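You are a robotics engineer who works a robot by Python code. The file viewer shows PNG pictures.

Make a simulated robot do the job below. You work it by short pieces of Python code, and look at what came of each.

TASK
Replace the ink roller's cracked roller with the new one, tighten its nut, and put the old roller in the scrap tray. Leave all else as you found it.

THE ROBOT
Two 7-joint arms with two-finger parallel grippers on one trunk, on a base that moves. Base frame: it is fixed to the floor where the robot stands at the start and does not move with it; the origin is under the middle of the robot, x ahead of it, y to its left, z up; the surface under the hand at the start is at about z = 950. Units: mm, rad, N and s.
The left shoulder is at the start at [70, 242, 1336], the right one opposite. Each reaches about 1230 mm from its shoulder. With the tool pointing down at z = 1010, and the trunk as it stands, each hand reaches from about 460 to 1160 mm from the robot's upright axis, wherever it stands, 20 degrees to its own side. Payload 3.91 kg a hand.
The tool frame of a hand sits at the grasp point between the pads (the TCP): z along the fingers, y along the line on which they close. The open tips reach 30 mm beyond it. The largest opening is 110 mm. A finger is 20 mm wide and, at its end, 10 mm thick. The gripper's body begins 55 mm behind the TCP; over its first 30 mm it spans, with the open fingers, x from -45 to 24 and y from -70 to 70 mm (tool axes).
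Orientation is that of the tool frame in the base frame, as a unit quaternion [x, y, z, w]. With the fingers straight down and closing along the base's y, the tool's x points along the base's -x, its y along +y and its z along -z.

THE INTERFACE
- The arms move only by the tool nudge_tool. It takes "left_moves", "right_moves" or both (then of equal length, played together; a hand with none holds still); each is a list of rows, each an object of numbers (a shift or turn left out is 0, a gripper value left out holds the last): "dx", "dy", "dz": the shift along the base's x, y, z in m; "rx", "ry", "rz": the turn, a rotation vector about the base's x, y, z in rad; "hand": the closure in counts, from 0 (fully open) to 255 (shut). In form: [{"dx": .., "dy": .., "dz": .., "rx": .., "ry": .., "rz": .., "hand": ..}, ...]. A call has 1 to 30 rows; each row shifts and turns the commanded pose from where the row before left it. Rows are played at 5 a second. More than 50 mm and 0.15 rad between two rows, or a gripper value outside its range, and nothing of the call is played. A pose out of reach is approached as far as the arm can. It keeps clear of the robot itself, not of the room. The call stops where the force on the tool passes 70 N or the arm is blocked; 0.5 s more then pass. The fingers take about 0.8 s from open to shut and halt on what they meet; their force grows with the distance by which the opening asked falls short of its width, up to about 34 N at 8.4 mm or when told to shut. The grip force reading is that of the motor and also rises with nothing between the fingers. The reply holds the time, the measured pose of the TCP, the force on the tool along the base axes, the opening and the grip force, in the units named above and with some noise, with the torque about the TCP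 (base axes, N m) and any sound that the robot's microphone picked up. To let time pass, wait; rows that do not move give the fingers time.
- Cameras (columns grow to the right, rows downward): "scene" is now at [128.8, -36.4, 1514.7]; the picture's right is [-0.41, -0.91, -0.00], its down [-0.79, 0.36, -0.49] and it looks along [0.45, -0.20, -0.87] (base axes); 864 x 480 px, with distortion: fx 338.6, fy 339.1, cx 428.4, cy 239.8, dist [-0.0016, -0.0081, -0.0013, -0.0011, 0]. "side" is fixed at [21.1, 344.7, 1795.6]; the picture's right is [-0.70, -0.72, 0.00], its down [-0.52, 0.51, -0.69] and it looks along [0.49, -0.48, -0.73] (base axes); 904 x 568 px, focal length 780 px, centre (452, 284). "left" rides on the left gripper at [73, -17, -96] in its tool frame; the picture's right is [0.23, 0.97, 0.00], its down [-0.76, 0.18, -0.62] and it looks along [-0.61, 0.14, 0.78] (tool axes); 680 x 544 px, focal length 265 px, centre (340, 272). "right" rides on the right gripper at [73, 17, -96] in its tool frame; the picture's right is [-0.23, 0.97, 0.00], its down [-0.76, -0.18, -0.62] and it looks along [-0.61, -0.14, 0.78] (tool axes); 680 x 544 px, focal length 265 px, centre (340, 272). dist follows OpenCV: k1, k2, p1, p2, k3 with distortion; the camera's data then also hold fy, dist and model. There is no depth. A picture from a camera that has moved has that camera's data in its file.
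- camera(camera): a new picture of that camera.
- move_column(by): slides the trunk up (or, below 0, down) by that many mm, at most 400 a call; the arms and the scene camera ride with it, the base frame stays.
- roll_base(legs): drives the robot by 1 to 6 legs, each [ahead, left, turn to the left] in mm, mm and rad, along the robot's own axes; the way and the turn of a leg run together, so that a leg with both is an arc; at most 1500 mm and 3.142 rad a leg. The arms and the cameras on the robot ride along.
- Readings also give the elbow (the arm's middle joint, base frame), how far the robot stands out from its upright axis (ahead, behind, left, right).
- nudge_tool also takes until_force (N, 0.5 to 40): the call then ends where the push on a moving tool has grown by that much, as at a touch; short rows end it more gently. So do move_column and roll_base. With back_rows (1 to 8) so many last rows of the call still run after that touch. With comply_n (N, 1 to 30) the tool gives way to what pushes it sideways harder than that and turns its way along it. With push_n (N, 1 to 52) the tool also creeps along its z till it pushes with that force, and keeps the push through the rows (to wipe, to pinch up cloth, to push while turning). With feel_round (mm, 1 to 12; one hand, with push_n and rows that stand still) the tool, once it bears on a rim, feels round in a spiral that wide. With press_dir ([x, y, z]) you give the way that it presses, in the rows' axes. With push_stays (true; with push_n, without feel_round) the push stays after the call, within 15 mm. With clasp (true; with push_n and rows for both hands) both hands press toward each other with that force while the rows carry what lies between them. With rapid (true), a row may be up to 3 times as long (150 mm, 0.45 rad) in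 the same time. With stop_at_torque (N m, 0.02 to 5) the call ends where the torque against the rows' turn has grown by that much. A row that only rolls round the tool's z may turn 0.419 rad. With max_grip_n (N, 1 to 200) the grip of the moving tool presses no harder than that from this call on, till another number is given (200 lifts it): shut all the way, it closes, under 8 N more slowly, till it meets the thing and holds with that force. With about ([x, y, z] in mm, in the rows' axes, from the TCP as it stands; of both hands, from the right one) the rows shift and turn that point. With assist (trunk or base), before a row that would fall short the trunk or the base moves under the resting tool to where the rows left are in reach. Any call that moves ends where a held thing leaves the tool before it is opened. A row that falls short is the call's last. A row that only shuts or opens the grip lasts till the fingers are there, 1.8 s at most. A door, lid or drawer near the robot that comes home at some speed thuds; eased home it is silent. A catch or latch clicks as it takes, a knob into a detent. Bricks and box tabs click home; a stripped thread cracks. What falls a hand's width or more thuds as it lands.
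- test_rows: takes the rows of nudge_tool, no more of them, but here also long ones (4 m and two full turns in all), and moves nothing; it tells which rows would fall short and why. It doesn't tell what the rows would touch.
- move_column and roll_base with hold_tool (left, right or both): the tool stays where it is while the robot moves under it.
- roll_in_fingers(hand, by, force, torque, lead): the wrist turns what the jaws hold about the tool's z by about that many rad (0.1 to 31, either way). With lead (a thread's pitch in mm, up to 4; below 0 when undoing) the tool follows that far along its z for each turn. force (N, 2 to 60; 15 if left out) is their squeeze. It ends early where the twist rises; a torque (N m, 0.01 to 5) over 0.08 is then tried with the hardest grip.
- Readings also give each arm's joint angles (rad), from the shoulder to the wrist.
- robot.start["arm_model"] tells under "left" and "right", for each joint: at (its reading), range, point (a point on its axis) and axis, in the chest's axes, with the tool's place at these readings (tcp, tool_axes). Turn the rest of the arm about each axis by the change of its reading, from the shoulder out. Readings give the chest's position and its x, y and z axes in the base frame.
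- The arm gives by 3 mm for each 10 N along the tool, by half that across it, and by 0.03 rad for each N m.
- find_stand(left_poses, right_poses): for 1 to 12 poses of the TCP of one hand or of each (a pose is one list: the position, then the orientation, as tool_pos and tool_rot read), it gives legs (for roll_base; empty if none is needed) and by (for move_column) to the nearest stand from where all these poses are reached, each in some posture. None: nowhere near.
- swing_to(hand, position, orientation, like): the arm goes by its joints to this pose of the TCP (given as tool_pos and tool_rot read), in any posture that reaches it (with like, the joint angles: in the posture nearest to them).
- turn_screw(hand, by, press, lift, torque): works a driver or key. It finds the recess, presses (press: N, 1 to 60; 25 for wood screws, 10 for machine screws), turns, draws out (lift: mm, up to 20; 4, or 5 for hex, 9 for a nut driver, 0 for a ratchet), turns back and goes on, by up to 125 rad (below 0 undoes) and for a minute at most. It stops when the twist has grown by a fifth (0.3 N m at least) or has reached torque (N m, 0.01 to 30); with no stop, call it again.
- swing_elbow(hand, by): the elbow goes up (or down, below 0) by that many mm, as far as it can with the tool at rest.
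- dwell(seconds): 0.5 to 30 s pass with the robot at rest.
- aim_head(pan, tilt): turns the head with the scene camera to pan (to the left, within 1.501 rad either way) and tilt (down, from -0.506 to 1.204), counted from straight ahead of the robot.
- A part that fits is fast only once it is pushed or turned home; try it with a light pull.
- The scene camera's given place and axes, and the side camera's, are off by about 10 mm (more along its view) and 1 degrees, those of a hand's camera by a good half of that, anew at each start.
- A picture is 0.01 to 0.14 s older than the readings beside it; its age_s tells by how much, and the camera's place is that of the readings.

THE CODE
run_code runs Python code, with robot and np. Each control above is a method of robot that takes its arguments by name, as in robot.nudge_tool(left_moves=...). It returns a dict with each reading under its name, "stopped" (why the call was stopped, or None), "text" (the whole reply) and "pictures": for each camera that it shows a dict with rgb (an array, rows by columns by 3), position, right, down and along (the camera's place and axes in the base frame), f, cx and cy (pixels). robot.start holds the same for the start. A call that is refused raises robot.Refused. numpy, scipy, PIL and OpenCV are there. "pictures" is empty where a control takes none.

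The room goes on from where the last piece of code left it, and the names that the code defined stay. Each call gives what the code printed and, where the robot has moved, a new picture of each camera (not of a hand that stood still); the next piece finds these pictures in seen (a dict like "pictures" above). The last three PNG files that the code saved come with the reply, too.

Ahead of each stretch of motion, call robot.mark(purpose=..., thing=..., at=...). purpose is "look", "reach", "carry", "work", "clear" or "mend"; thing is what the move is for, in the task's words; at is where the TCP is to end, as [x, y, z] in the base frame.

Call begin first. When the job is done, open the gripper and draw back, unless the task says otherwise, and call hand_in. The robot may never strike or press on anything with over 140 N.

Request:
begin()

```text
The code runs in /workdir/runs/start0.
t: 0.0
left_tool_pos: [727.8, 70.0, 947.7]
left_tool_rot: [-0.001, 1.0, 0.001, -0.001]
left_ft_force: [-0.1, 0.5, -0.5]
left_wrist_torque: [0.01, -0.01, 0.01]
left_gripper_width: 110.0
left_grip_force: 0.0
left_joint angles: [0.67, 0.372, -0.744, 1.817, 0.771, -2.016, 0.89]
left_elbow: [408.3, 415.2, 951.9]
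right_tool_pos: [571.0, -681.0, 1056.9]
right_tool_rot: [0.001, 1.0, 0.0, -0.001]
right_ft_force: [-0.5, -0.6, 0.5]
right_wrist_torque: [0.01, 0.0, -0.01]
right_gripper_width: 109.9
right_grip_force: 0.0
right_joint angles: [-0.047, 1.808, -0.311, 1.913, -1.457, 1.154, -2.852]
right_elbow: [109.7, -769.6, 1452.4]
trunk travel left (down, up): [-781.0, 159.0]
robot x, y, heading: [0.4, -0.6, 0.004]
stands out: [795.0, 270.0, 504.0, 860.0]
chest position: [9.9, -4.8, 1335.8]
chest axes: [[1.0, 0.0, -0.0073], [0.0, 1.0, 0.0039], [0.0073, -0.0039, 1.0]]
head pan, tilt: [-0.424, 1.045]
at 0 s; pictures: scene, right, left, side
```

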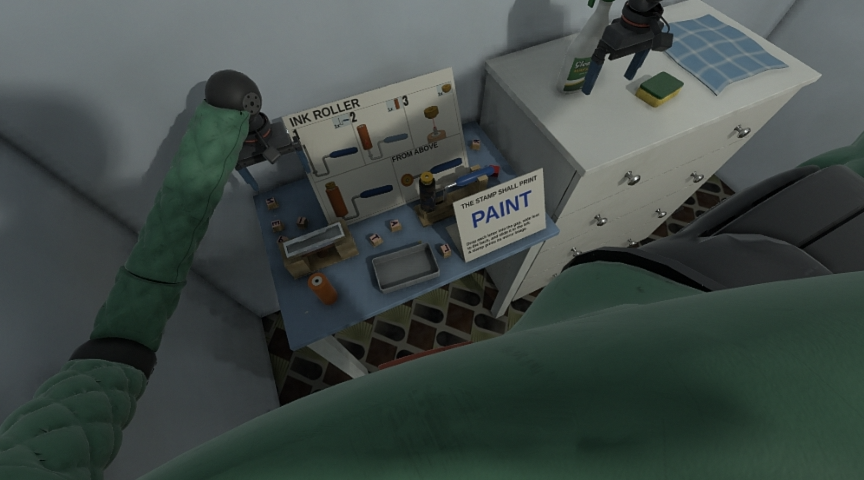

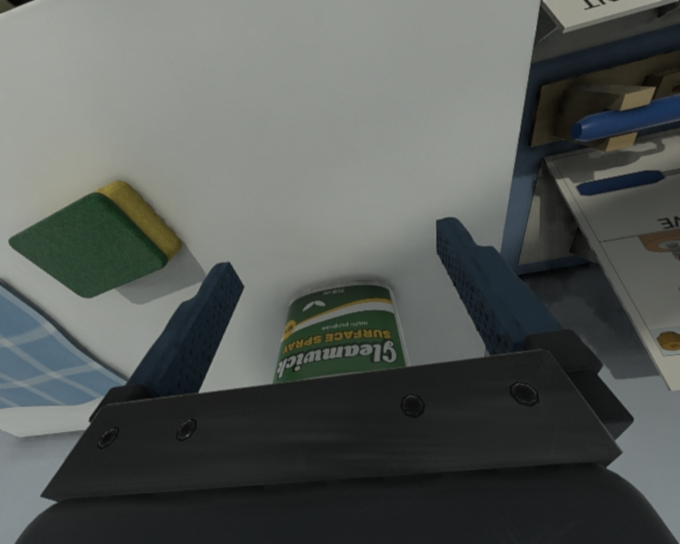

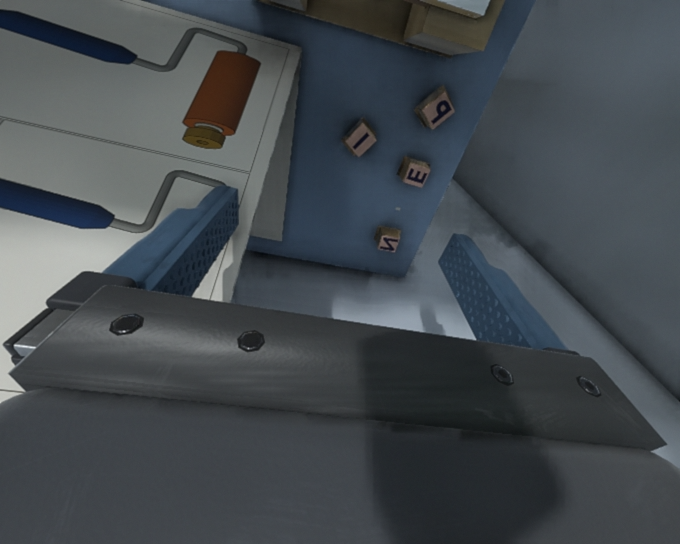

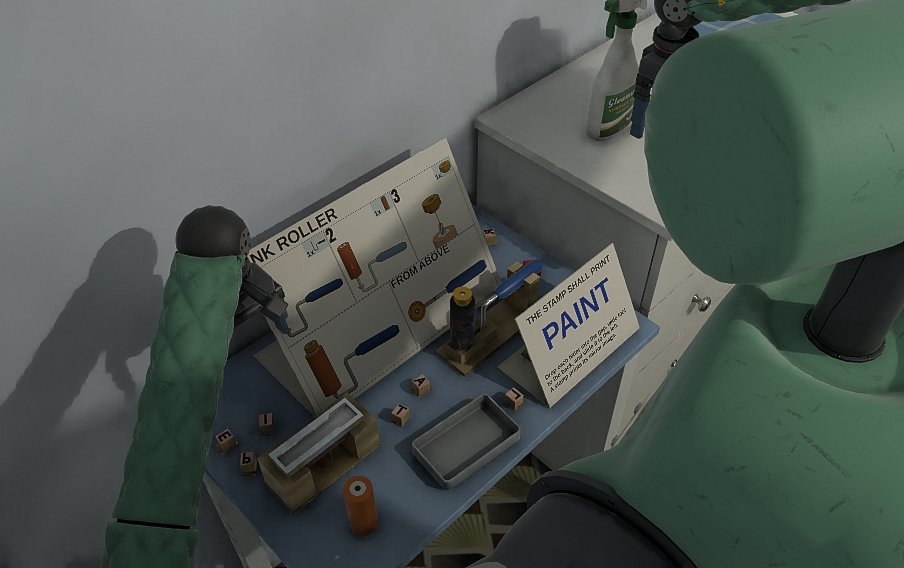

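```python
import numpy as np, cv2
from PIL import Image
print(robot.start.keys())
P=robot.start['pictures']
for k,v in P.items():
    print(k,{a:(b if a!='rgb' else b.shape) for a,b in v.items()})
def crop(p,box,s,name,gain=1.0):
    im=Image.fromarray(np.clip(p['rgb'].astype(float)*gain,0,255).astype(np.uint8)).crop(box)
    im=im.resize((int(im.width*s),int(im.height*s)),Image.LANCZOS); im.save(name)
crop(P['side'],(380,220,600,420),5,'a.png',1.6)
crop(P['scene'],(380,130,560,270),6,'b.png',1.6)
crop(P['side'],(230,130,510,420),4,'c.png',1.6)
print(robot.start['arm_model'])
```

```text
dict_keys(['stopped', 'text', 't', 'left_tool_pos', 'left_tool_rot', 'left_ft_force', 'left_wrist_torque', 'left_gripper_width', 'left_grip_force', 'left_joint angles', 'left_elbow', 'right_tool_pos', 'right_tool_rot', 'right_ft_force', 'right_wrist_torque', 'right_gripper_width', 'right_grip_force', 'right_joint angles', 'right_elbow', 'trunk travel left (down, up)', 'robot x, y, heading', 'stands out', 'chest position', 'chest axes', 'head pan, tilt', 'pictures', 'arm_model'])
scene {'position': array([ 128.8,  -36.4, 1514.7]), 'right': array([-4.109e-01, -9.117e-01, -5.000e-04]), 'down': array([-0.7927,  0.3576, -0.4938]), 'along': array([ 0.4503, -0.2025, -0.8696]), 'f': 338.6, 'cx': 428.4, 'cy': 239.8, 'fy': 339.1, 'dist': array([-0.0016, -0.0081, -0.0013, -0.0011,  0.    ]), 'model': 'radial', 'age_s': 0.036, 'rgb': (480, 864, 3)}
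right {'position': array([ 497.8, -663.1, 1153.8]), 'right': array([0.229 , 0.9734, 0.0011]), 'down': array([ 0.762 , -0.18  ,  0.6221]), 'along': array([ 0.6057, -0.1416, -0.783 ]), 'f': 264.6, 'cx': 340.0, 'cy': 272.0, 'age_s': 0.02, 'rgb': (544, 680, 3)}
left {'position': array([ 655.7,   51.3, 1042.6]), 'right': array([-2.288e-01,  9.734e-01,  9.000e-04]), 'down': array([0.7611, 0.1783, 0.6236]), 'along': array([ 0.6069,  0.1434, -0.7817]), 'f': 264.6, 'cx': 340.0, 'cy': 272.0, 'age_s': 0.046, 'rgb': (544, 680, 3)}
side {'position': array([  21.1,  344.7, 1795.6]), 'right': array([-0.6979, -0.7162,  0.    ]), 'down': array([-0.521 ,  0.5077, -0.6861]), 'along': array([ 0.4914, -0.4789, -0.7275]), 'f': 780.3, 'cx': 452.0, 'cy': 284.0, 'age_s': 0.088, 'rgb': (568, 904, 3)}
{'left': {'at': [0.66986, 0.37141, -0.74334, 1.81776, 0.77074, -2.01498, 0.88977], 'range': [[-1.15192, 2.96706], [-0.40143, 2.56563], [-2.56563, 2.56563], [0.03491, 2.51327], [-2.86234, 2.86234], [-2.00713, 2.00713], [-3.00197, 3.00197]], 'point': [[60.2, 161.0, 0.6], [60.2, 247.7, 0.2], [155.0, 306.1, -117.8], [403.0, 419.0, -383.2], [520.6, 314.7, -336.3], [711.6, 77.6, -186.2], [712.4, 77.2, -241.2]], 'axis': [[0.0, -1.0, 0.0039], [0.7793, 0.0024, 0.6266], [-0.5839, -0.36, 0.7276], [-0.36, -0.6885, -0.6296], [-0.5629, 0.6984, -0.442], [-0.7766, -0.63, -0.0064], [-0.0135, 0.0065, 0.9999]], 'slides': [False, False, False, False, False, False, False], 'tcp': [714.2, 76.4, -376.2], 'tool_axes': [[-0.9999, -0.0005, -0.0135], [-0.0004, 1.0, -0.0065], [0.0135, -0.0065, -0.9999]]}, 'right': {'at': [-0.04643, 1.80834, -0.31084, 1.91288, -1.45787, 1.15401, -2.851], 'range': [[-1.15192, 2.96706], [-0.40143, 2.56563], [-2.56563, 2.56563], [0.03491, 2.51327], [-2.86234, 2.86234], [-2.00713, 2.00713], [-3.00197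, 3.00197]], 'point': [[60.2, -150.7, 1.8], [60.2, -237.3, 2.1], [61.7, -394.9, 40.9], [100.1, -765.2, 118.9], [253.0, -759.0, 60.0], [552.5, -671.9, -74.0], [553.2, -672.2, -129.0]], 'axis': [[0.0, -1.0, 0.0039], [-0.9992, 0.0002, 0.0392], [0.0092, -0.971, 0.2389], [0.3419, 0.2275, 0.9118], [0.8821, 0.2568, -0.3949], [-0.2833, 0.959, -0.0094], [0.013, -0.006, -0.9999]], 'slides': [False, False, False, False, False, False, False], 'tcp': [554.9, -673.0, -264.0], 'tool_axes': [[-0.9999, 0.0031, -0.013], [0.0032, 1.0, -0.006], [0.013, -0.006, -0.9999]]}}
at 0 s; pictures: a.png, b.png, c.png
```

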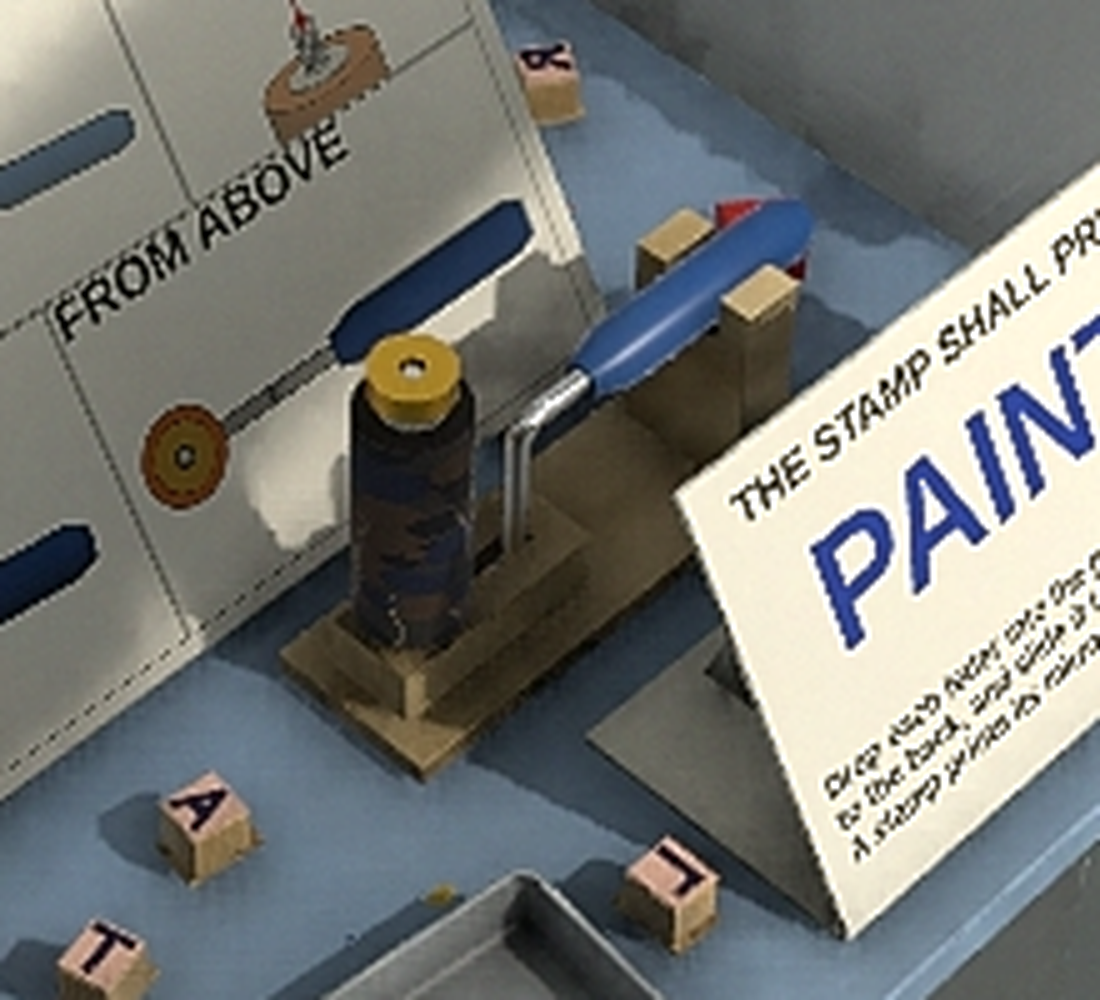

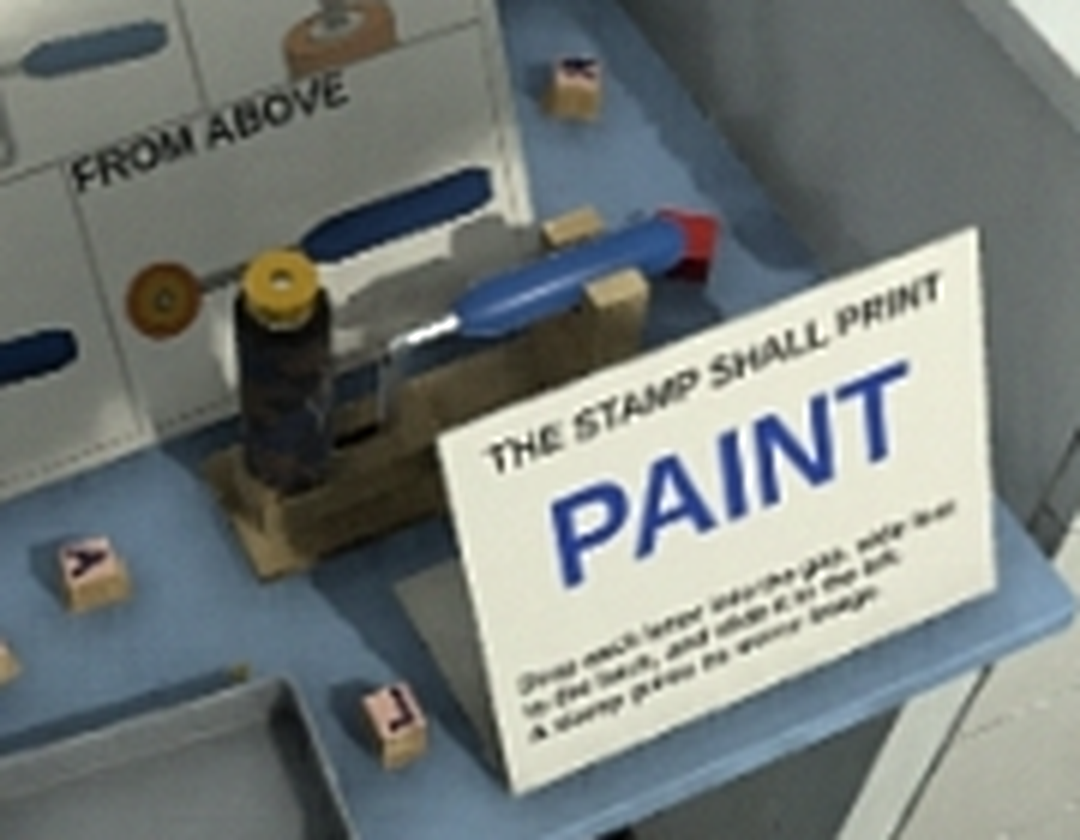

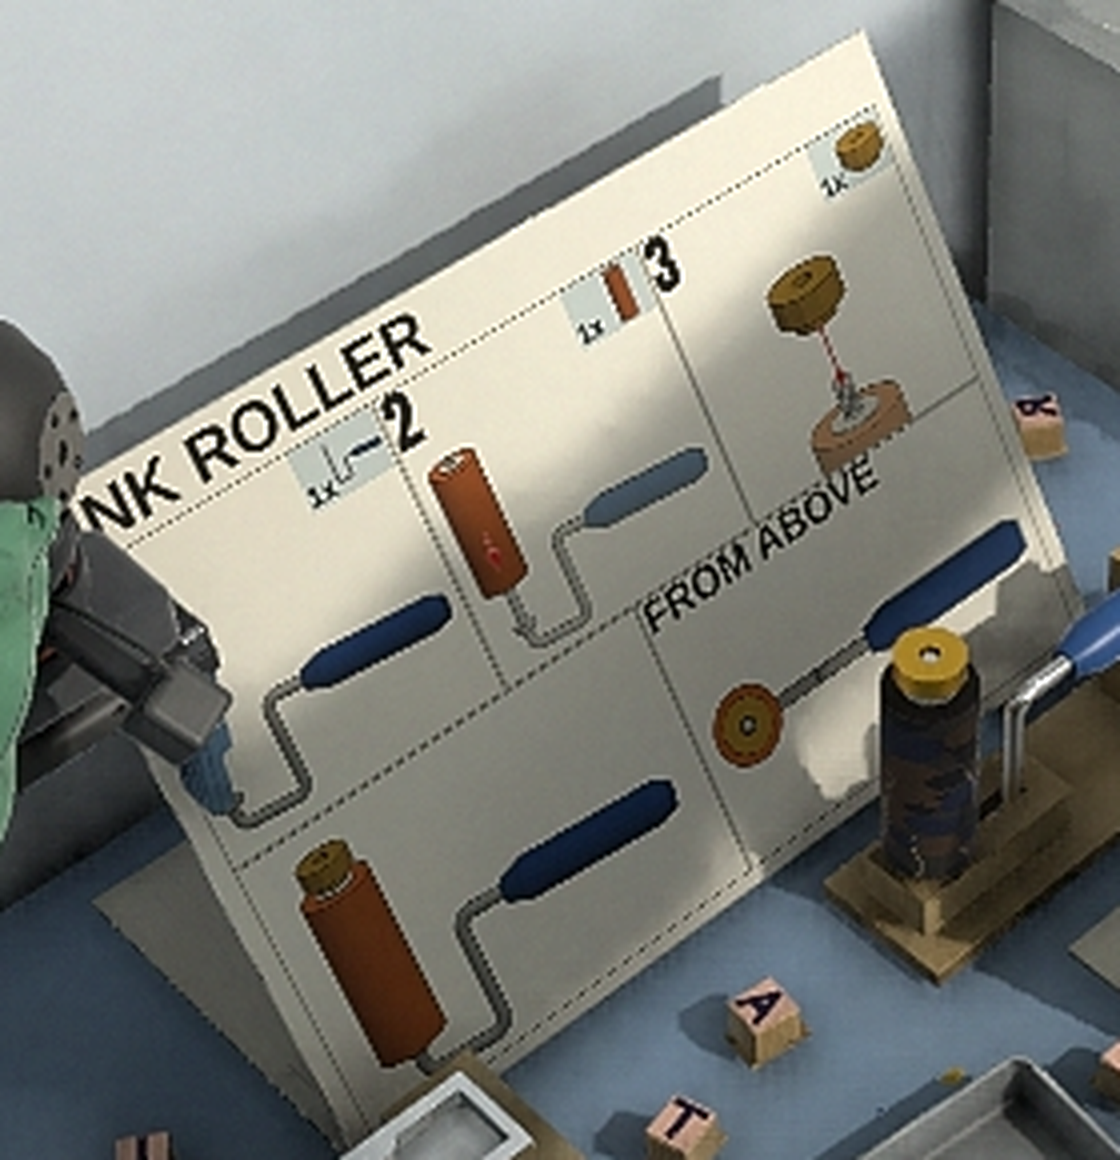

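```python
def avg(cam,n=6):
    ps=[robot.camera(camera=cam)['pictures'][cam] for i in range(n)]
    p=dict(ps[-1]); p['rgb']=np.mean([q['rgb'].astype(float) for q in ps],0)
    return p
S=avg('side'); C=avg('scene'); L0=avg('left',3); R0=avg('right',3)
crop(S,(200,360,540,568),3.5,'a.png',1.7)
crop(C,(250,180,470,360),5,'b.png',1.7)
crop(R0,(480,0,680,300),4,'c.png',1.7)
print(robot.camera(camera='side')['text'])
```

```text
taken
at 0 s; pictures: a.png, b.png, c.png
```

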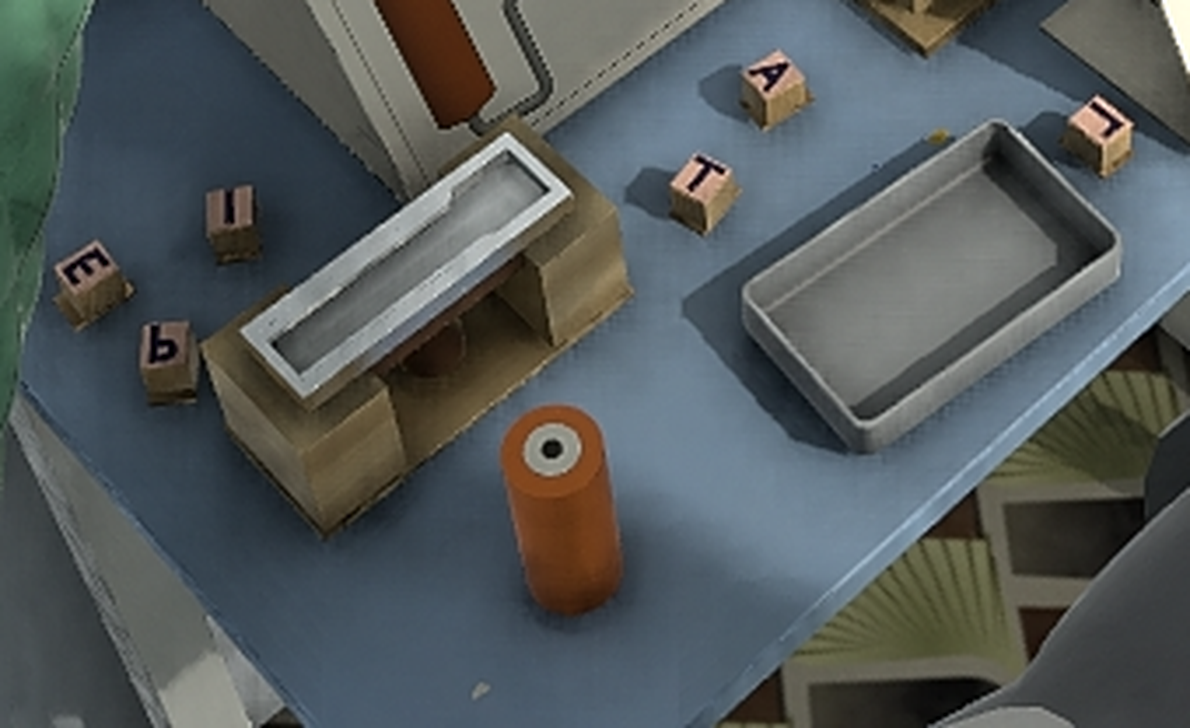

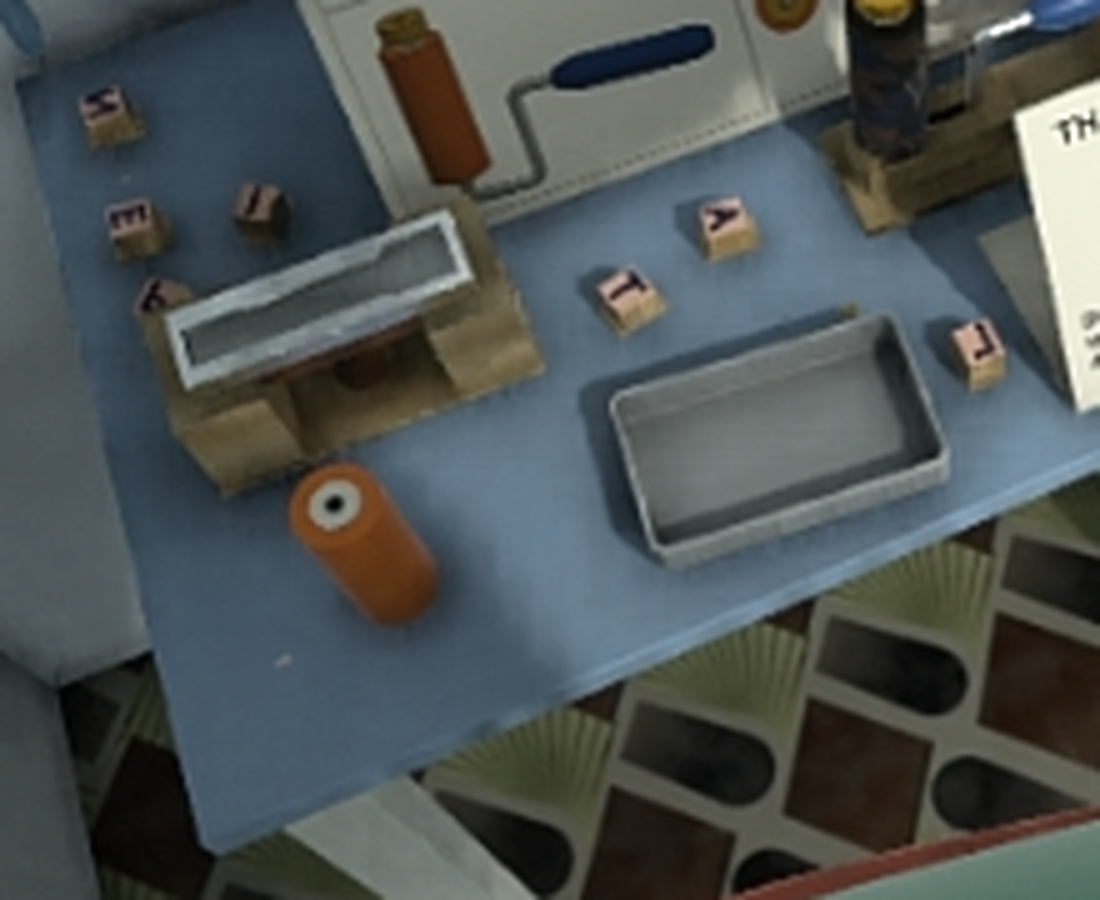

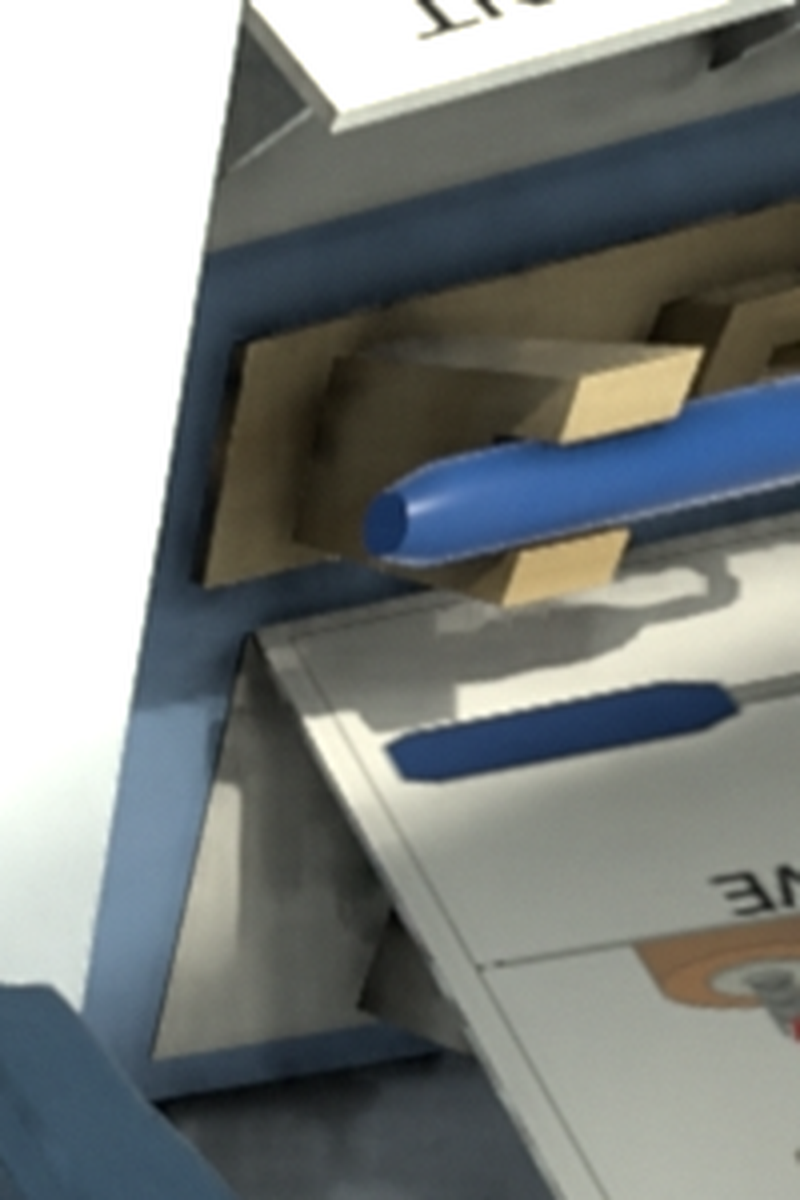

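```python
from scipy.spatial.transform import Rotation as Rot
from scipy.optimize import least_squares
def Rm(p): 
    M=np.array([p['right'],p['down'],p['along']]).T
    u,s,vt=np.linalg.svd(M); return u@vt
def ray(p,uv):
    fy=p.get('fy',p['f'])
    x=(uv[0]-p['cx'])/p['f']; y=(uv[1]-p['cy'])/fy
    if 'dist' in p:
        K=np.array([[p['f'],0,p['cx']],[0,fy,p['cy']],[0,0,1]])
        x,y=cv2.undistortPoints(np.array([[uv]],float),K,np.array(p['dist']))[0,0]
    d=Rm(p)@np.array([x,y,1.]); return np.array(p['position'],float),d/np.linalg.norm(d)
def proj(p,X):
    X=np.atleast_2d(X); c=(X-np.array(p['position']))@Rm(p)
    x=c[:,0]/c[:,2]; y=c[:,1]/c[:,2]
    if 'dist' in p:
        k1,k2,p1,p2,k3=p['dist']; r2=x*x+y*y; q=1+k1*r2+k2*r2*r2
        x,y=x*q+2*p1*x*y+p2*(r2+2*x*x), y*q+p1*(r2+2*y*y)+2*p2*x*y
    return np.squeeze(np.c_[p['f']*x+p['cx'],p.get('fy',p['f'])*y+p['cy']])
def tri(obs):
    A=np.zeros((3,3));b=np.zeros(3);rs=[ray(p,uv) for p,uv in obs]
    for o,d in rs:
        M=np.eye(3)-np.outer(d,d);A+=M;b+=M@o
    X=np.linalg.solve(A,b)
    return X.round(1),[round(float(np.linalg.norm(np.cross(X-o,d))),1) for o,d in rs]
def onz(p,uv,z):
    o,d=ray(p,uv); return (o+d*(z-o[2])/d[2]).round(1)
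s1=lambda u,v:(380+u/5,220+v/5); c1=lambda u,v:(380+u/6,130+v/6)
s2=lambda u,v:(200+u/3.5,360+v/3.5); c2=lambda u,v:(250+u/5,180+v/5); s3=lambda u,v:(230+u/4,130+v/4); r1=lambda u,v:(480+u/4,v/4)
pts={
'nut':{'S':s1(412,368),'C':c1(281,278)},
'new':{'S':s2(552,449),'C':c2(334,503)},
'A':{'S':s2(771,75),'C':c2(722,216)},
'T':{'S':s2(703,177),'C':c2(625,290)},
'L':{'S':s2(1099,120),'C':c2(978,341)},
'speck':{'S':s2(481,690),'C':c2(283,660)},
'yspeck':{'S':s2(938,135),'C':c2(850,311)},
'E':{'S':s2(85,268),'C':c2(130,218),'L':(416,174)},
'I':{'S':s2(230,207),'C':c2(257,203),'L':(361,139)},
'P':{'S':s2(164,345),'L':(438,110)},
'N':{'C':c2(103,104),'L':(389,243)},
'signTL':{'S':s1(675,493),'C':c1(438,438)},
'signBL':{'S':s1(846,937),'C':c1(516,795)},
'signTR':{'S':(612,243.5),'C':c1(976,228),'R':r1(340,118)},
'boardTR':{'S':s3(861,31),'C':(451.5,67.5)},
'postF':{'S':s1(760,292),'C':c1(616,288),'R':r1(632,394)},
'postB':{'S':s1(675,236),'C':c1(572,228),'R':r1(566,567)},
'baseFL':{'S':s1(424,777),'C':c1(262,579)},
'st1':{'S':s2(241,333),'C':c2(165,315)},
'st2':{'S':s2(303,397),'C':c2(186,387)},
'st3':{'S':s2(573,192),'C':c2(473,278)},
'st4':{'S':s2(508,132),'C':c2(449,209)},
}
cams={'S':S,'C':C,'L':L0,'R':R0}
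for k,o in pts.items(): print(k,*tri([(cams[c],uv) for c,uv in o.items()]))
```

```text
nut [ 605.7 -247.1  894.4] [1.9, 1.9]
new [490.5  67.8 827.8] [0.7, 0.7]
A [ 606.6 -152.2  750.9] [1.2, 1.2]
T [583.7 -89.5 754.2] [0.6, 0.6]
L [ 482.1 -244.   750.5] [1.6, 1.6]
speck [477.4 127.4 722.7] [0.1, 0.1]
yspeck [ 538.9 -196.4  726.4] [0.6, 0.6]
E [725.  140.1 769.9] [2.5, 8.8, 6.9]
I [708.5  77.2 766.5] [2.5, 7.9, 7.2]
P [667.8 140.7 776.6] [1.1, 1.1]
N [799.3 136.2 778.9] [9.6, 9.6]
signTL [ 516.1 -272.   887.9] [1.5, 1.5]
signBL [ 436.  -281.9  722.2] [1.3, 1.3]
signTR [ 513.3 -504.5  898.6] [5.1, 3.0, 4.1]
boardTR [ 803.1 -401.5 1008.5] [0.0, 0.0]
postF [ 584.7 -389.5  845.4] [5.7, 2.8, 7.4]
postB [ 623.3 -389.2  844.8] [5.9, 3.4, 8.6]
baseFL [ 574.2 -223.1  733.3] [2.0, 2.0]
st1 [631.6 119.6 804.7] [0.0, 0.0]
st2 [589.  119.  805.1] [0.2, 0.2]
st3 [586.5 -21.2 810.2] [0.5, 0.5]
st4 [632.3 -22.2 806.4] [0.2, 0.2]
at 0 s; pictures: none, as the robot has not moved
```

```python
def tool_frame(r,h): return np.array(r[h+'_tool_pos']),Rot.from_quat(r[h+'_tool_rot']).as_matrix()
def overlay(p,X,box,s,name,gain=1.6):
    im=Image.fromarray(np.clip(p['rgb'].astype(float)*gain,0,255).astype(np.uint8)).crop(box)
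    a=np.array(im.resize((int(im.width*s),int(im.height*s)),Image.LANCZOS))
    for uv in np.atleast_2d(proj(p,X)):
        cv2.circle(a,(int((uv[0]-box[0])*s),int((uv[1]-box[1])*s)),3,(255,0,0),-1)
    Image.fromarray(a).save(name); return a
tips=np.array([[x,y,30] for x in(-10,10) for y in(-65,-55,55,65)])
tl,Rl=tool_frame(robot.start,'left'); tr,Rr=tool_frame(robot.start,'right')
overlay(L0,tl+tips@Rl.T,(80,150,600,400),2.5,'a.png')
overlay(R0,tr+tips@Rr.T,(80,150,600,420),2.5,'b.png')
a=overlay(C,tr+tips@Rr.T,(570,0,690,110),8,'c.png',2)
```

```text
at 0 s; pictures: a.png, b.png, c.png
```

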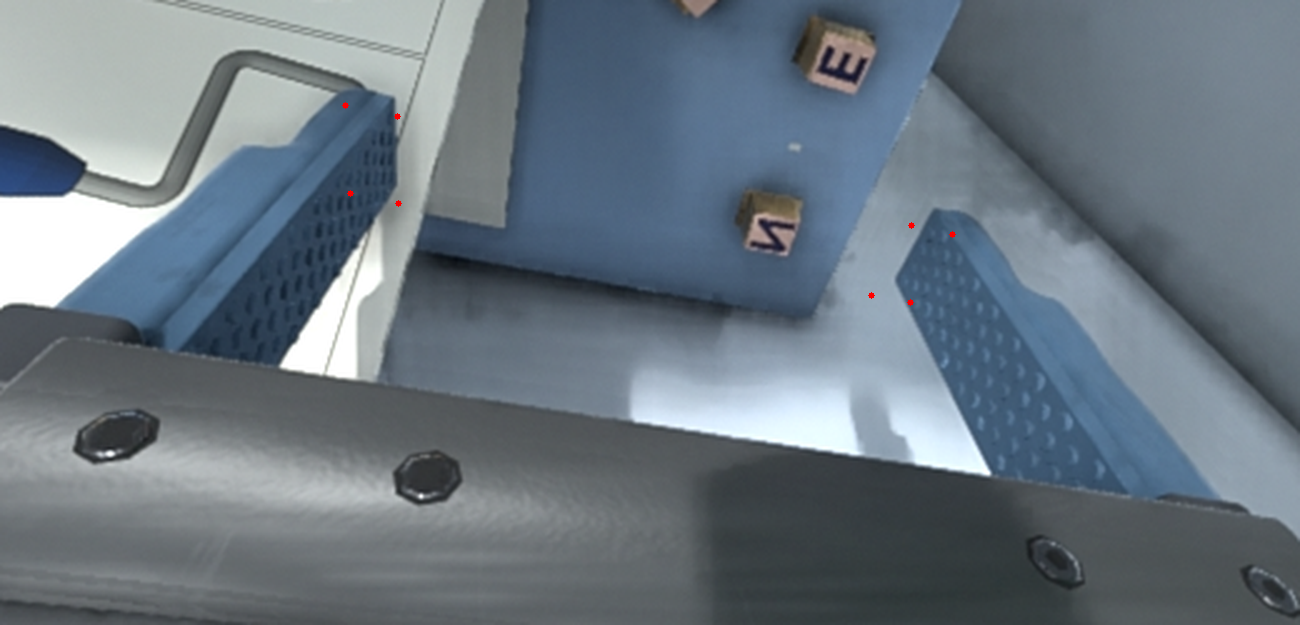

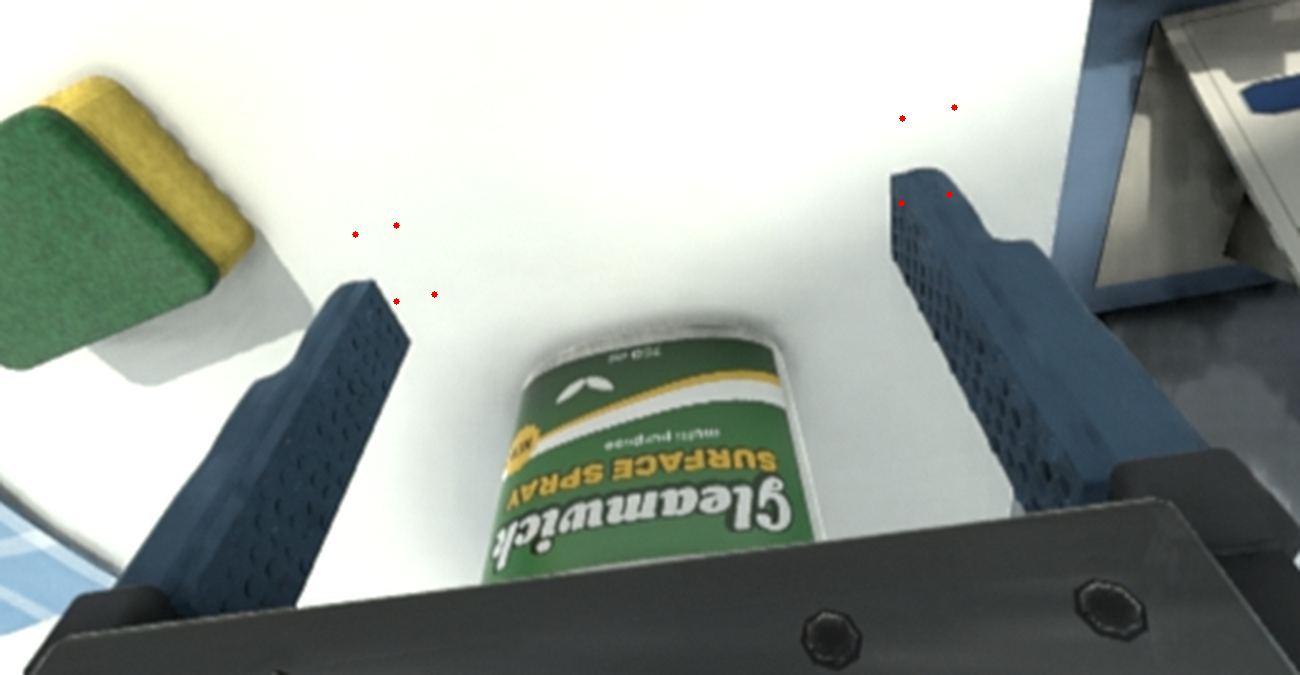

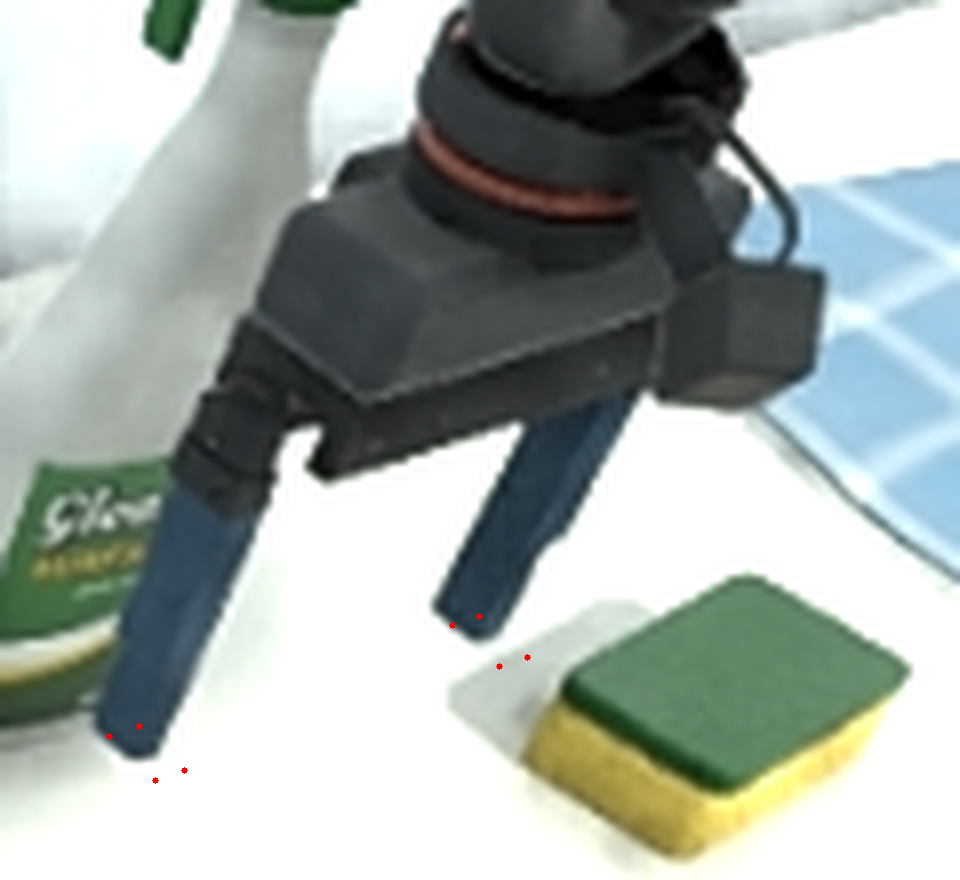

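```python
def tile(items,name,s=10,half=25,gain=1.6):
    out=[]
    for p,(u,v) in items:
        u=int(u);v=int(v)
        im=Image.fromarray(np.clip(p['rgb'].astype(float)*gain,0,255).astype(np.uint8)).crop((u-half,v-half,u+half,v+half)).resize((2*half*s,2*half*s),Image.BICUBIC)
        a=np.array(im)
        for k in range(u-half,u+half):
            if k%5==0:
                x=(k-u+half)*s; cv2.line(a,(x,0),(x,8),(255,0,0),1)
                if k%10==0: cv2.putText(a,str(k),(x-12,22),0,0.4,(255,0,0),1)
        for k in range(v-half,v+half):
            if k%5==0:
                y=(k-v+half)*s; cv2.line(a,(0,y),(8,y),(255,0,0),1)
                if k%10==0: cv2.putText(a,str(k),(10,y+4),0,0.4,(255,0,0),1)
        out.append(a)
    Image.fromarray(np.hstack(out)).save(name)
tile([(L0,(230,205)),(L0,(455,250))],'a.png',s=11,half=25)
tile([(R0,(230,275)),(R0,(445,235))],'b.png',s=11,half=25)
Image.fromarray(np.hstack([np.clip(L0['rgb'][250:]*2,0,255),np.clip(R0['rgb'][250:]*3,0,255)]).astype(np.uint8)).save('c.png')
```

```text
at 0 s; pictures: a.png, b.png, c.png
```

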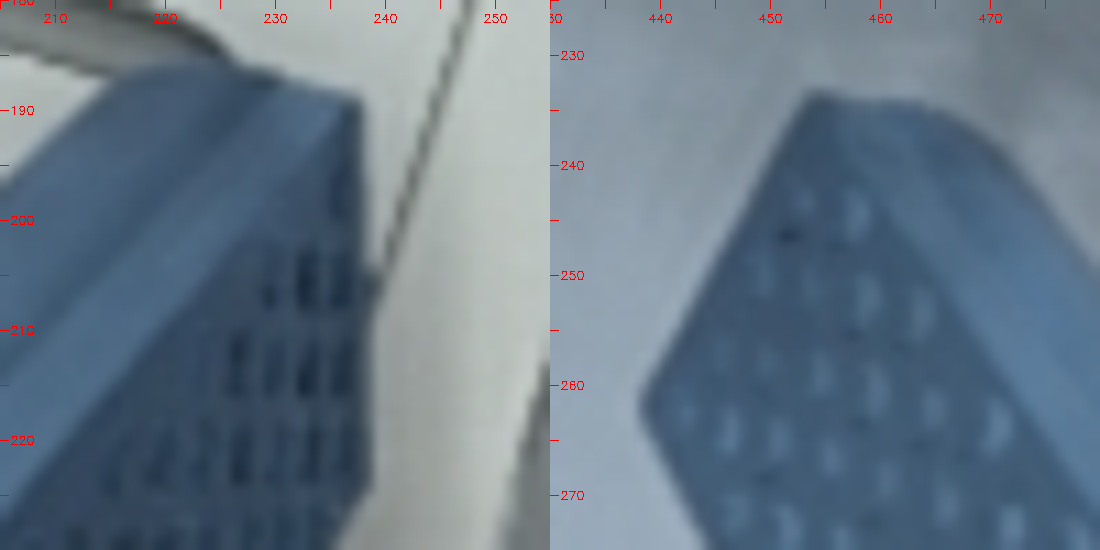

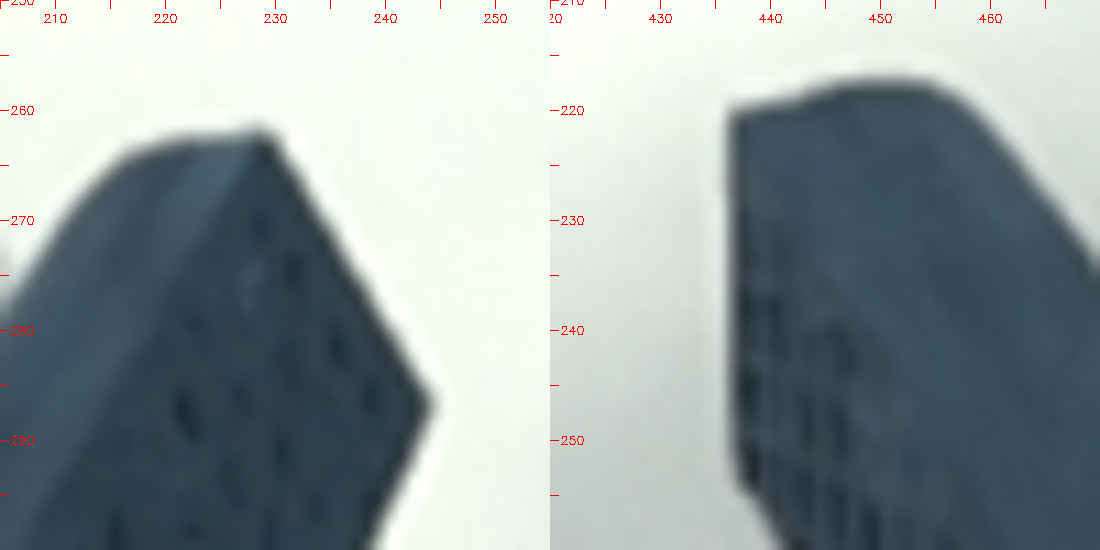

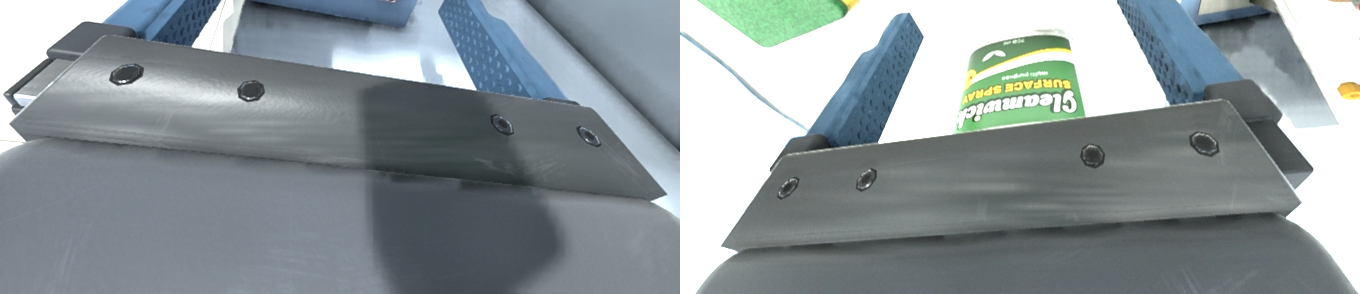

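```python
CN=['S','C','L','R']
def corr(p,d):
    q=dict(p); M=Rm(p); q['position']=np.array(p['position'])+M@d[:3]
    M2=M@Rot.from_rotvec(d[3:]).as_matrix(); q['right'],q['down'],q['along']=M2.T; return q
def toolcam(p,r,h):
    t,R=tool_frame(r,h); M=R.T@Rm(p)
    return dict(position=R.T@(p['position']-t),right=M[:,0],down=M[:,1],along=M[:,2],f=p['f'],cx=p['cx'],cy=p['cy'])
TC={'L':toolcam(P['left'],robot.start,'left'),'R':toolcam(P['right'],robot.start,'right')}
print(TC)
toolobs={'L':np.array([(237.7,188.7),(238.8,224),(453.7,233),(437.8,261.8),(126.5,324.5),(250.5,341),(502,374),(589,385.5),(105,285),(10,376),(593,357),(666,444)]),
'R':np.array([(229.4,261.4),(244.6,286.8),(436.2,219.7),(436.7,253.3),(108,437.5),(186.5,429.5),(412.5,405.5),(524,393.5),(107,404),(42,496),(547,350),(621,454)])}
g0=np.array([10,30,24,52,26,-62,68,-55,-75.]); gs=np.array([.5,.5,3,20,20,20,20,10,20])
def toolpts(g):
    w,zt,xs,y1,y2,zs,yp,z1,z2=g
    return np.array([[w,-55,zt],[-w,-55,zt],[w,55,zt],[-w,55,zt],[xs+.3,-y1,zs],[xs+.3,-y2,zs],[xs+.3,y2,zs],[xs+.3,y1,zs],[xs,-yp,z1],[xs,-yp,z2],[xs,yp,z1],[xs,yp,z2]])
views={'S':('S',S),'C':('C',C),'L':('L',L0),'R':('R',R0)}
known=[('C',tr+Rr@np.array([0,60,30]),(570+130/8,742/8),1.0),('C',tr+Rr@np.array([0,-60,30]),(570+470/8,618/8),1.0)]
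def BA(verbose=True):
    names=list(pts); X0=[tri([(views[c][1],uv) for c,uv in pts[k].items()])[0] for k in names]
    def f(x,det=False):
        D={c:x[6*i:6*i+6] for i,c in enumerate(CN)}; g=x[24:33]; X=x[33:].reshape(-1,3); r=[];dd={}
        for c in CN:
            s=(8,0.015) if c in 'SC' else (5,0.009)
            r+=list(D[c][:3]/s[0])+list(D[c][3:]/s[1])
        r+=list((g-g0)/gs)
        for c in 'LR':
            e=proj(corr(TC[c],D[c]),toolpts(g))-toolobs[c]; dd['tool'+c]=e.round(1).tolist()
            r+=list((e/np.array([.4]*4+[.7]*4+[1.5]*4)[:,None]).ravel())
        V={k:corr(p,D[c]) for k,(c,p) in views.items()}
        for k,Xk in zip(names,X):
            dd[k]=[]
            for c,uv in pts[k].items():
                e=proj(V[c],Xk)-uv; r+=list(e/(0.5 if c[0] in 'SC' else 0.8)); dd[k].append((c,e.round(1).tolist()))
        for i,(c,Xk,uv,s) in enumerate(known):
            e=proj(V[c],Xk)-uv; r+=list(e/s); dd['known%d'%i]=e.round(1)
        return (D,g,dict(zip(names,X)),V,dd) if det else np.array(r)
    x0=np.r_[np.zeros(24),g0,np.ravel(X0)]
    s=least_squares(f,x0,loss='soft_l1',f_scale=1.5,x_scale='jac')
    D,g,W,V,dd=f(s.x,True)
    if verbose:
        for c in CN: print(c,D[c][:3].round(1),D[c][3:].round(4))
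        print(g.round(1))
        for k in dd: print(k,W[k].round(1) if k in W else '',dd[k])
    return D,W,V
D,W,V=BA()
```

```text
{'L': {'position': array([ 72.32675852, -18.3658806 , -94.79263912]), 'right': array([0.2268673 , 0.97392454, 0.00148728]), 'down': array([-0.7602244 ,  0.17804182, -0.62478794]), 'along': array([-0.60876111,  0.14061329,  0.78079307]), 'f': 264.6, 'cx': 340.0, 'cy': 272.0}, 'R': {'position': array([ 73.42930674,  17.75337069, -96.75337069]), 'right': array([-0.22706388,  0.9738786 , -0.00156947]), 'down': array([-0.76111833, -0.17846287, -0.6235783 ]), 'along': array([-0.60756966, -0.14039755,  0.78175932]), 'f': 264.6, 'cx': 340.0, 'cy': 272.0}}
S [-2.6 -1.7 -9.4] [ 0.0004 -0.      0.003 ]
C [  4.    7.9 -14.9] [ 0.0056 -0.014   0.0145]
L [-0.8  3.2  7. ] [ 0.0034 -0.0108  0.0095]
R [  3.8 -11.3   3.9] [ 0.0035 -0.0002 -0.0026]
[  9.6  29.9  23.7  45.4  24.9 -62.1  54.  -53.7 -72.3]
toolL  [[0.0, -0.1], [-0.2, 0.4], [0.1, -0.2], [-0.0, -0.1], [-0.2, -0.1], [0.3, -0.1], [0.1, 0.3], [-0.3, 0.3], [1.1, -0.6], [-0.2, -0.5], [-0.5, 0.1], [0.3, -0.1]]
toolR  [[-0.1, -0.0], [0.3, 0.3], [0.1, 0.5], [-0.2, -1.2], [0.3, -0.2], [0.0, -0.4], [0.2, -0.0], [0.2, 0.3], [-3.6, 1.2], [-0.9, -0.5], [-0.9, -0.0], [-0.2, 0.2]]
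nut [ 601.3 -239.6  904.3] [('S', [-0.0, -0.2]), ('C', [0.0, 0.3])]
new [482.7  77.3 849.4] [('S', [-0.0, -0.0]), ('C', [0.0, 0.1])]
A [ 597.2 -140.2  772. ] [('S', [-0.0, -0.1]), ('C', [0.0, 0.2])]
T [574.6 -78.  776.4] [('S', [0.0, 0.0]), ('C', [-0.0, -0.0])]
L [ 472.5 -229.4  773.3] [('S', [0.0, 0.0]), ('C', [-0.0, -0.1])]
speck [468.7 137.1 750.4] [('S', [-0.0, -0.0]), ('C', [0.0, 0.0])]
yspeck [ 529.4 -182.8  749.7] [('S', [0.1, 0.2]), ('C', [-0.1, -0.4])]
E [732.  145.2 770.8] [('S', [0.1, 0.0]), ('C', [0.3, -0.0]), ('L', [0.3, 0.4])]
I [712.4  82.  772.6] [('S', [-0.0, 0.2]), ('C', [-0.3, -0.3]), ('L', [-0.4, -0.2])]
P [676.1 142.2 770.1] [('S', [-0.0, -0.0]), ('L', [-0.0, -0.0])]
N [814.2 144.3 771.3] [('C', [-0.3, -0.0]), ('L', [-0.3, -0.2])]
signTL [ 510.8 -263.4  898.9] [('S', [0.1, 0.2]), ('C', [-0.0, -0.4])]
signBL [ 425.5 -264.5  749.3] [('S', [0.1, 0.1]), ('C', [-0.1, -0.3])]
signTR [ 509.8 -503.6  898.1] [('S', [0.3, -0.1]), ('C', [-0.3, 0.2]), ('R', [0.1, 0.2])]
boardTR [ 808.2 -403.6 1009.7] [('S', [-0.0, 0.0]), ('C', [0.0, -0.1])]
postF [ 582.2 -388.2  843.8] [('S', [-0.2, -0.0]), ('C', [0.2, 0.0]), ('R', [-0.0, -0.1])]
postB [ 621.  -387.6  843.4] [('S', [-0.2, -0.0]), ('C', [0.2, -0.1]), ('R', [-0.1, -0.3])]
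baseFL [ 564.1 -209.6  755.1] [('S', [-0.1, -0.2]), ('C', [0.1, 0.4])]
st1 [621.8 128.4 828.7] [('S', [-0.1, -0.2]), ('C', [0.0, 0.3])]
st2 [580.  127.9 828.9] [('S', [-0.0, -0.0]), ('C', [0.0, 0.0])]
st3 [578.2 -11.1 830.6] [('S', [-0.0, -0.0]), ('C', [0.0, 0.0])]
st4 [623.7 -12.2 827. ] [('S', [-0.0, -0.0]), ('C', [0.0, 0.0])]
known0  [ 0.4 -0.2]
known1  [0.4 0.6]
at 0 s; pictures: none, as the robot has not moved
```

```python
Sc,Cc=V['S'],V['C']
for a,b in [((743,288),(611,399)),((999,118),(888,312)),((1120,243),(947,456)),((864,425),(660,553))]:
    print('tray',*tri([(Sc,s2(*a)),(Cc,c2(*b))]))
print('board TL',tri([(Sc,(246,251)),(Cc,(282.5,117))]))
print('board bottom',onz(Sc,s3(760,885),750),onz(Sc,s3(520,1075),750))
def circ(c,r,n=24): 
    a=np.linspace(0,2*np.pi,n,endpoint=False); return np.array(c)+np.c_[r*np.cos(a),r*np.sin(a),0*a]
n=W['nut']
M=np.vstack([circ(n,15),circ(n-[0,0,14],15),circ(n-[0,0,17],20),circ(n-[0,0,117],20)])
a=overlay(Sc,M,(435,275,490,360),12,'a.png',2);b=overlay(Cc,M,(400,150,455,235),12,'b.png',2)
Image.fromarray(np.hstack([a,b])).save('a.png')
n=W['new'];M=np.vstack([circ(n,20),circ(n,4),circ(n-[0,0,100],20)])
a=overlay(Sc,M,(335,465,390,545),12,'b.png',2);b=overlay(Cc,M,(295,250,350,330),12,'b.png',2)
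Image.fromarray(np.hstack([a,b])).save('b.png')
d=(np.array([601,-240,975])-tr)/1000
print(robot.test_rows(right_moves=[dict(dx=d[0],dy=d[1],dz=d[2]),dict(dz=-.055)]))
d=(np.array([483,77,920])-tl)/1000
print(robot.test_rows(left_moves=[dict(dx=d[0],dy=d[1],dz=d[2]),dict(dz=-.08),dict(dz=.17),dict(dx=.118,dy=-.317),dict(dz=-.13)]))
```

```text
tray [516.9 -50.2 780.7] [0.5, 0.5]
tray [ 502.  -193.4  781.5] [0.5, 0.5]
tray [ 422.2 -188.2  771.9] [0.1, 0.1]
tray [434.4 -43.7 775.4] [1.3, 1.3]
board TL (array([ 778.3,   11.5, 1040.2]), [3.8, 3.8])
board bottom [ 656.5 -193.6  750. ] [652.7 -56.8 750. ]
{'stopped': None, 'text': 'every row is in reach', 'every row is in reach': '', 'pictures': {}}
{'stopped': None, 'text': 'every row is in reach', 'every row is in reach': '', 'pictures': {}}
at 0 s; pictures: scene, side, a.png, b.png
```

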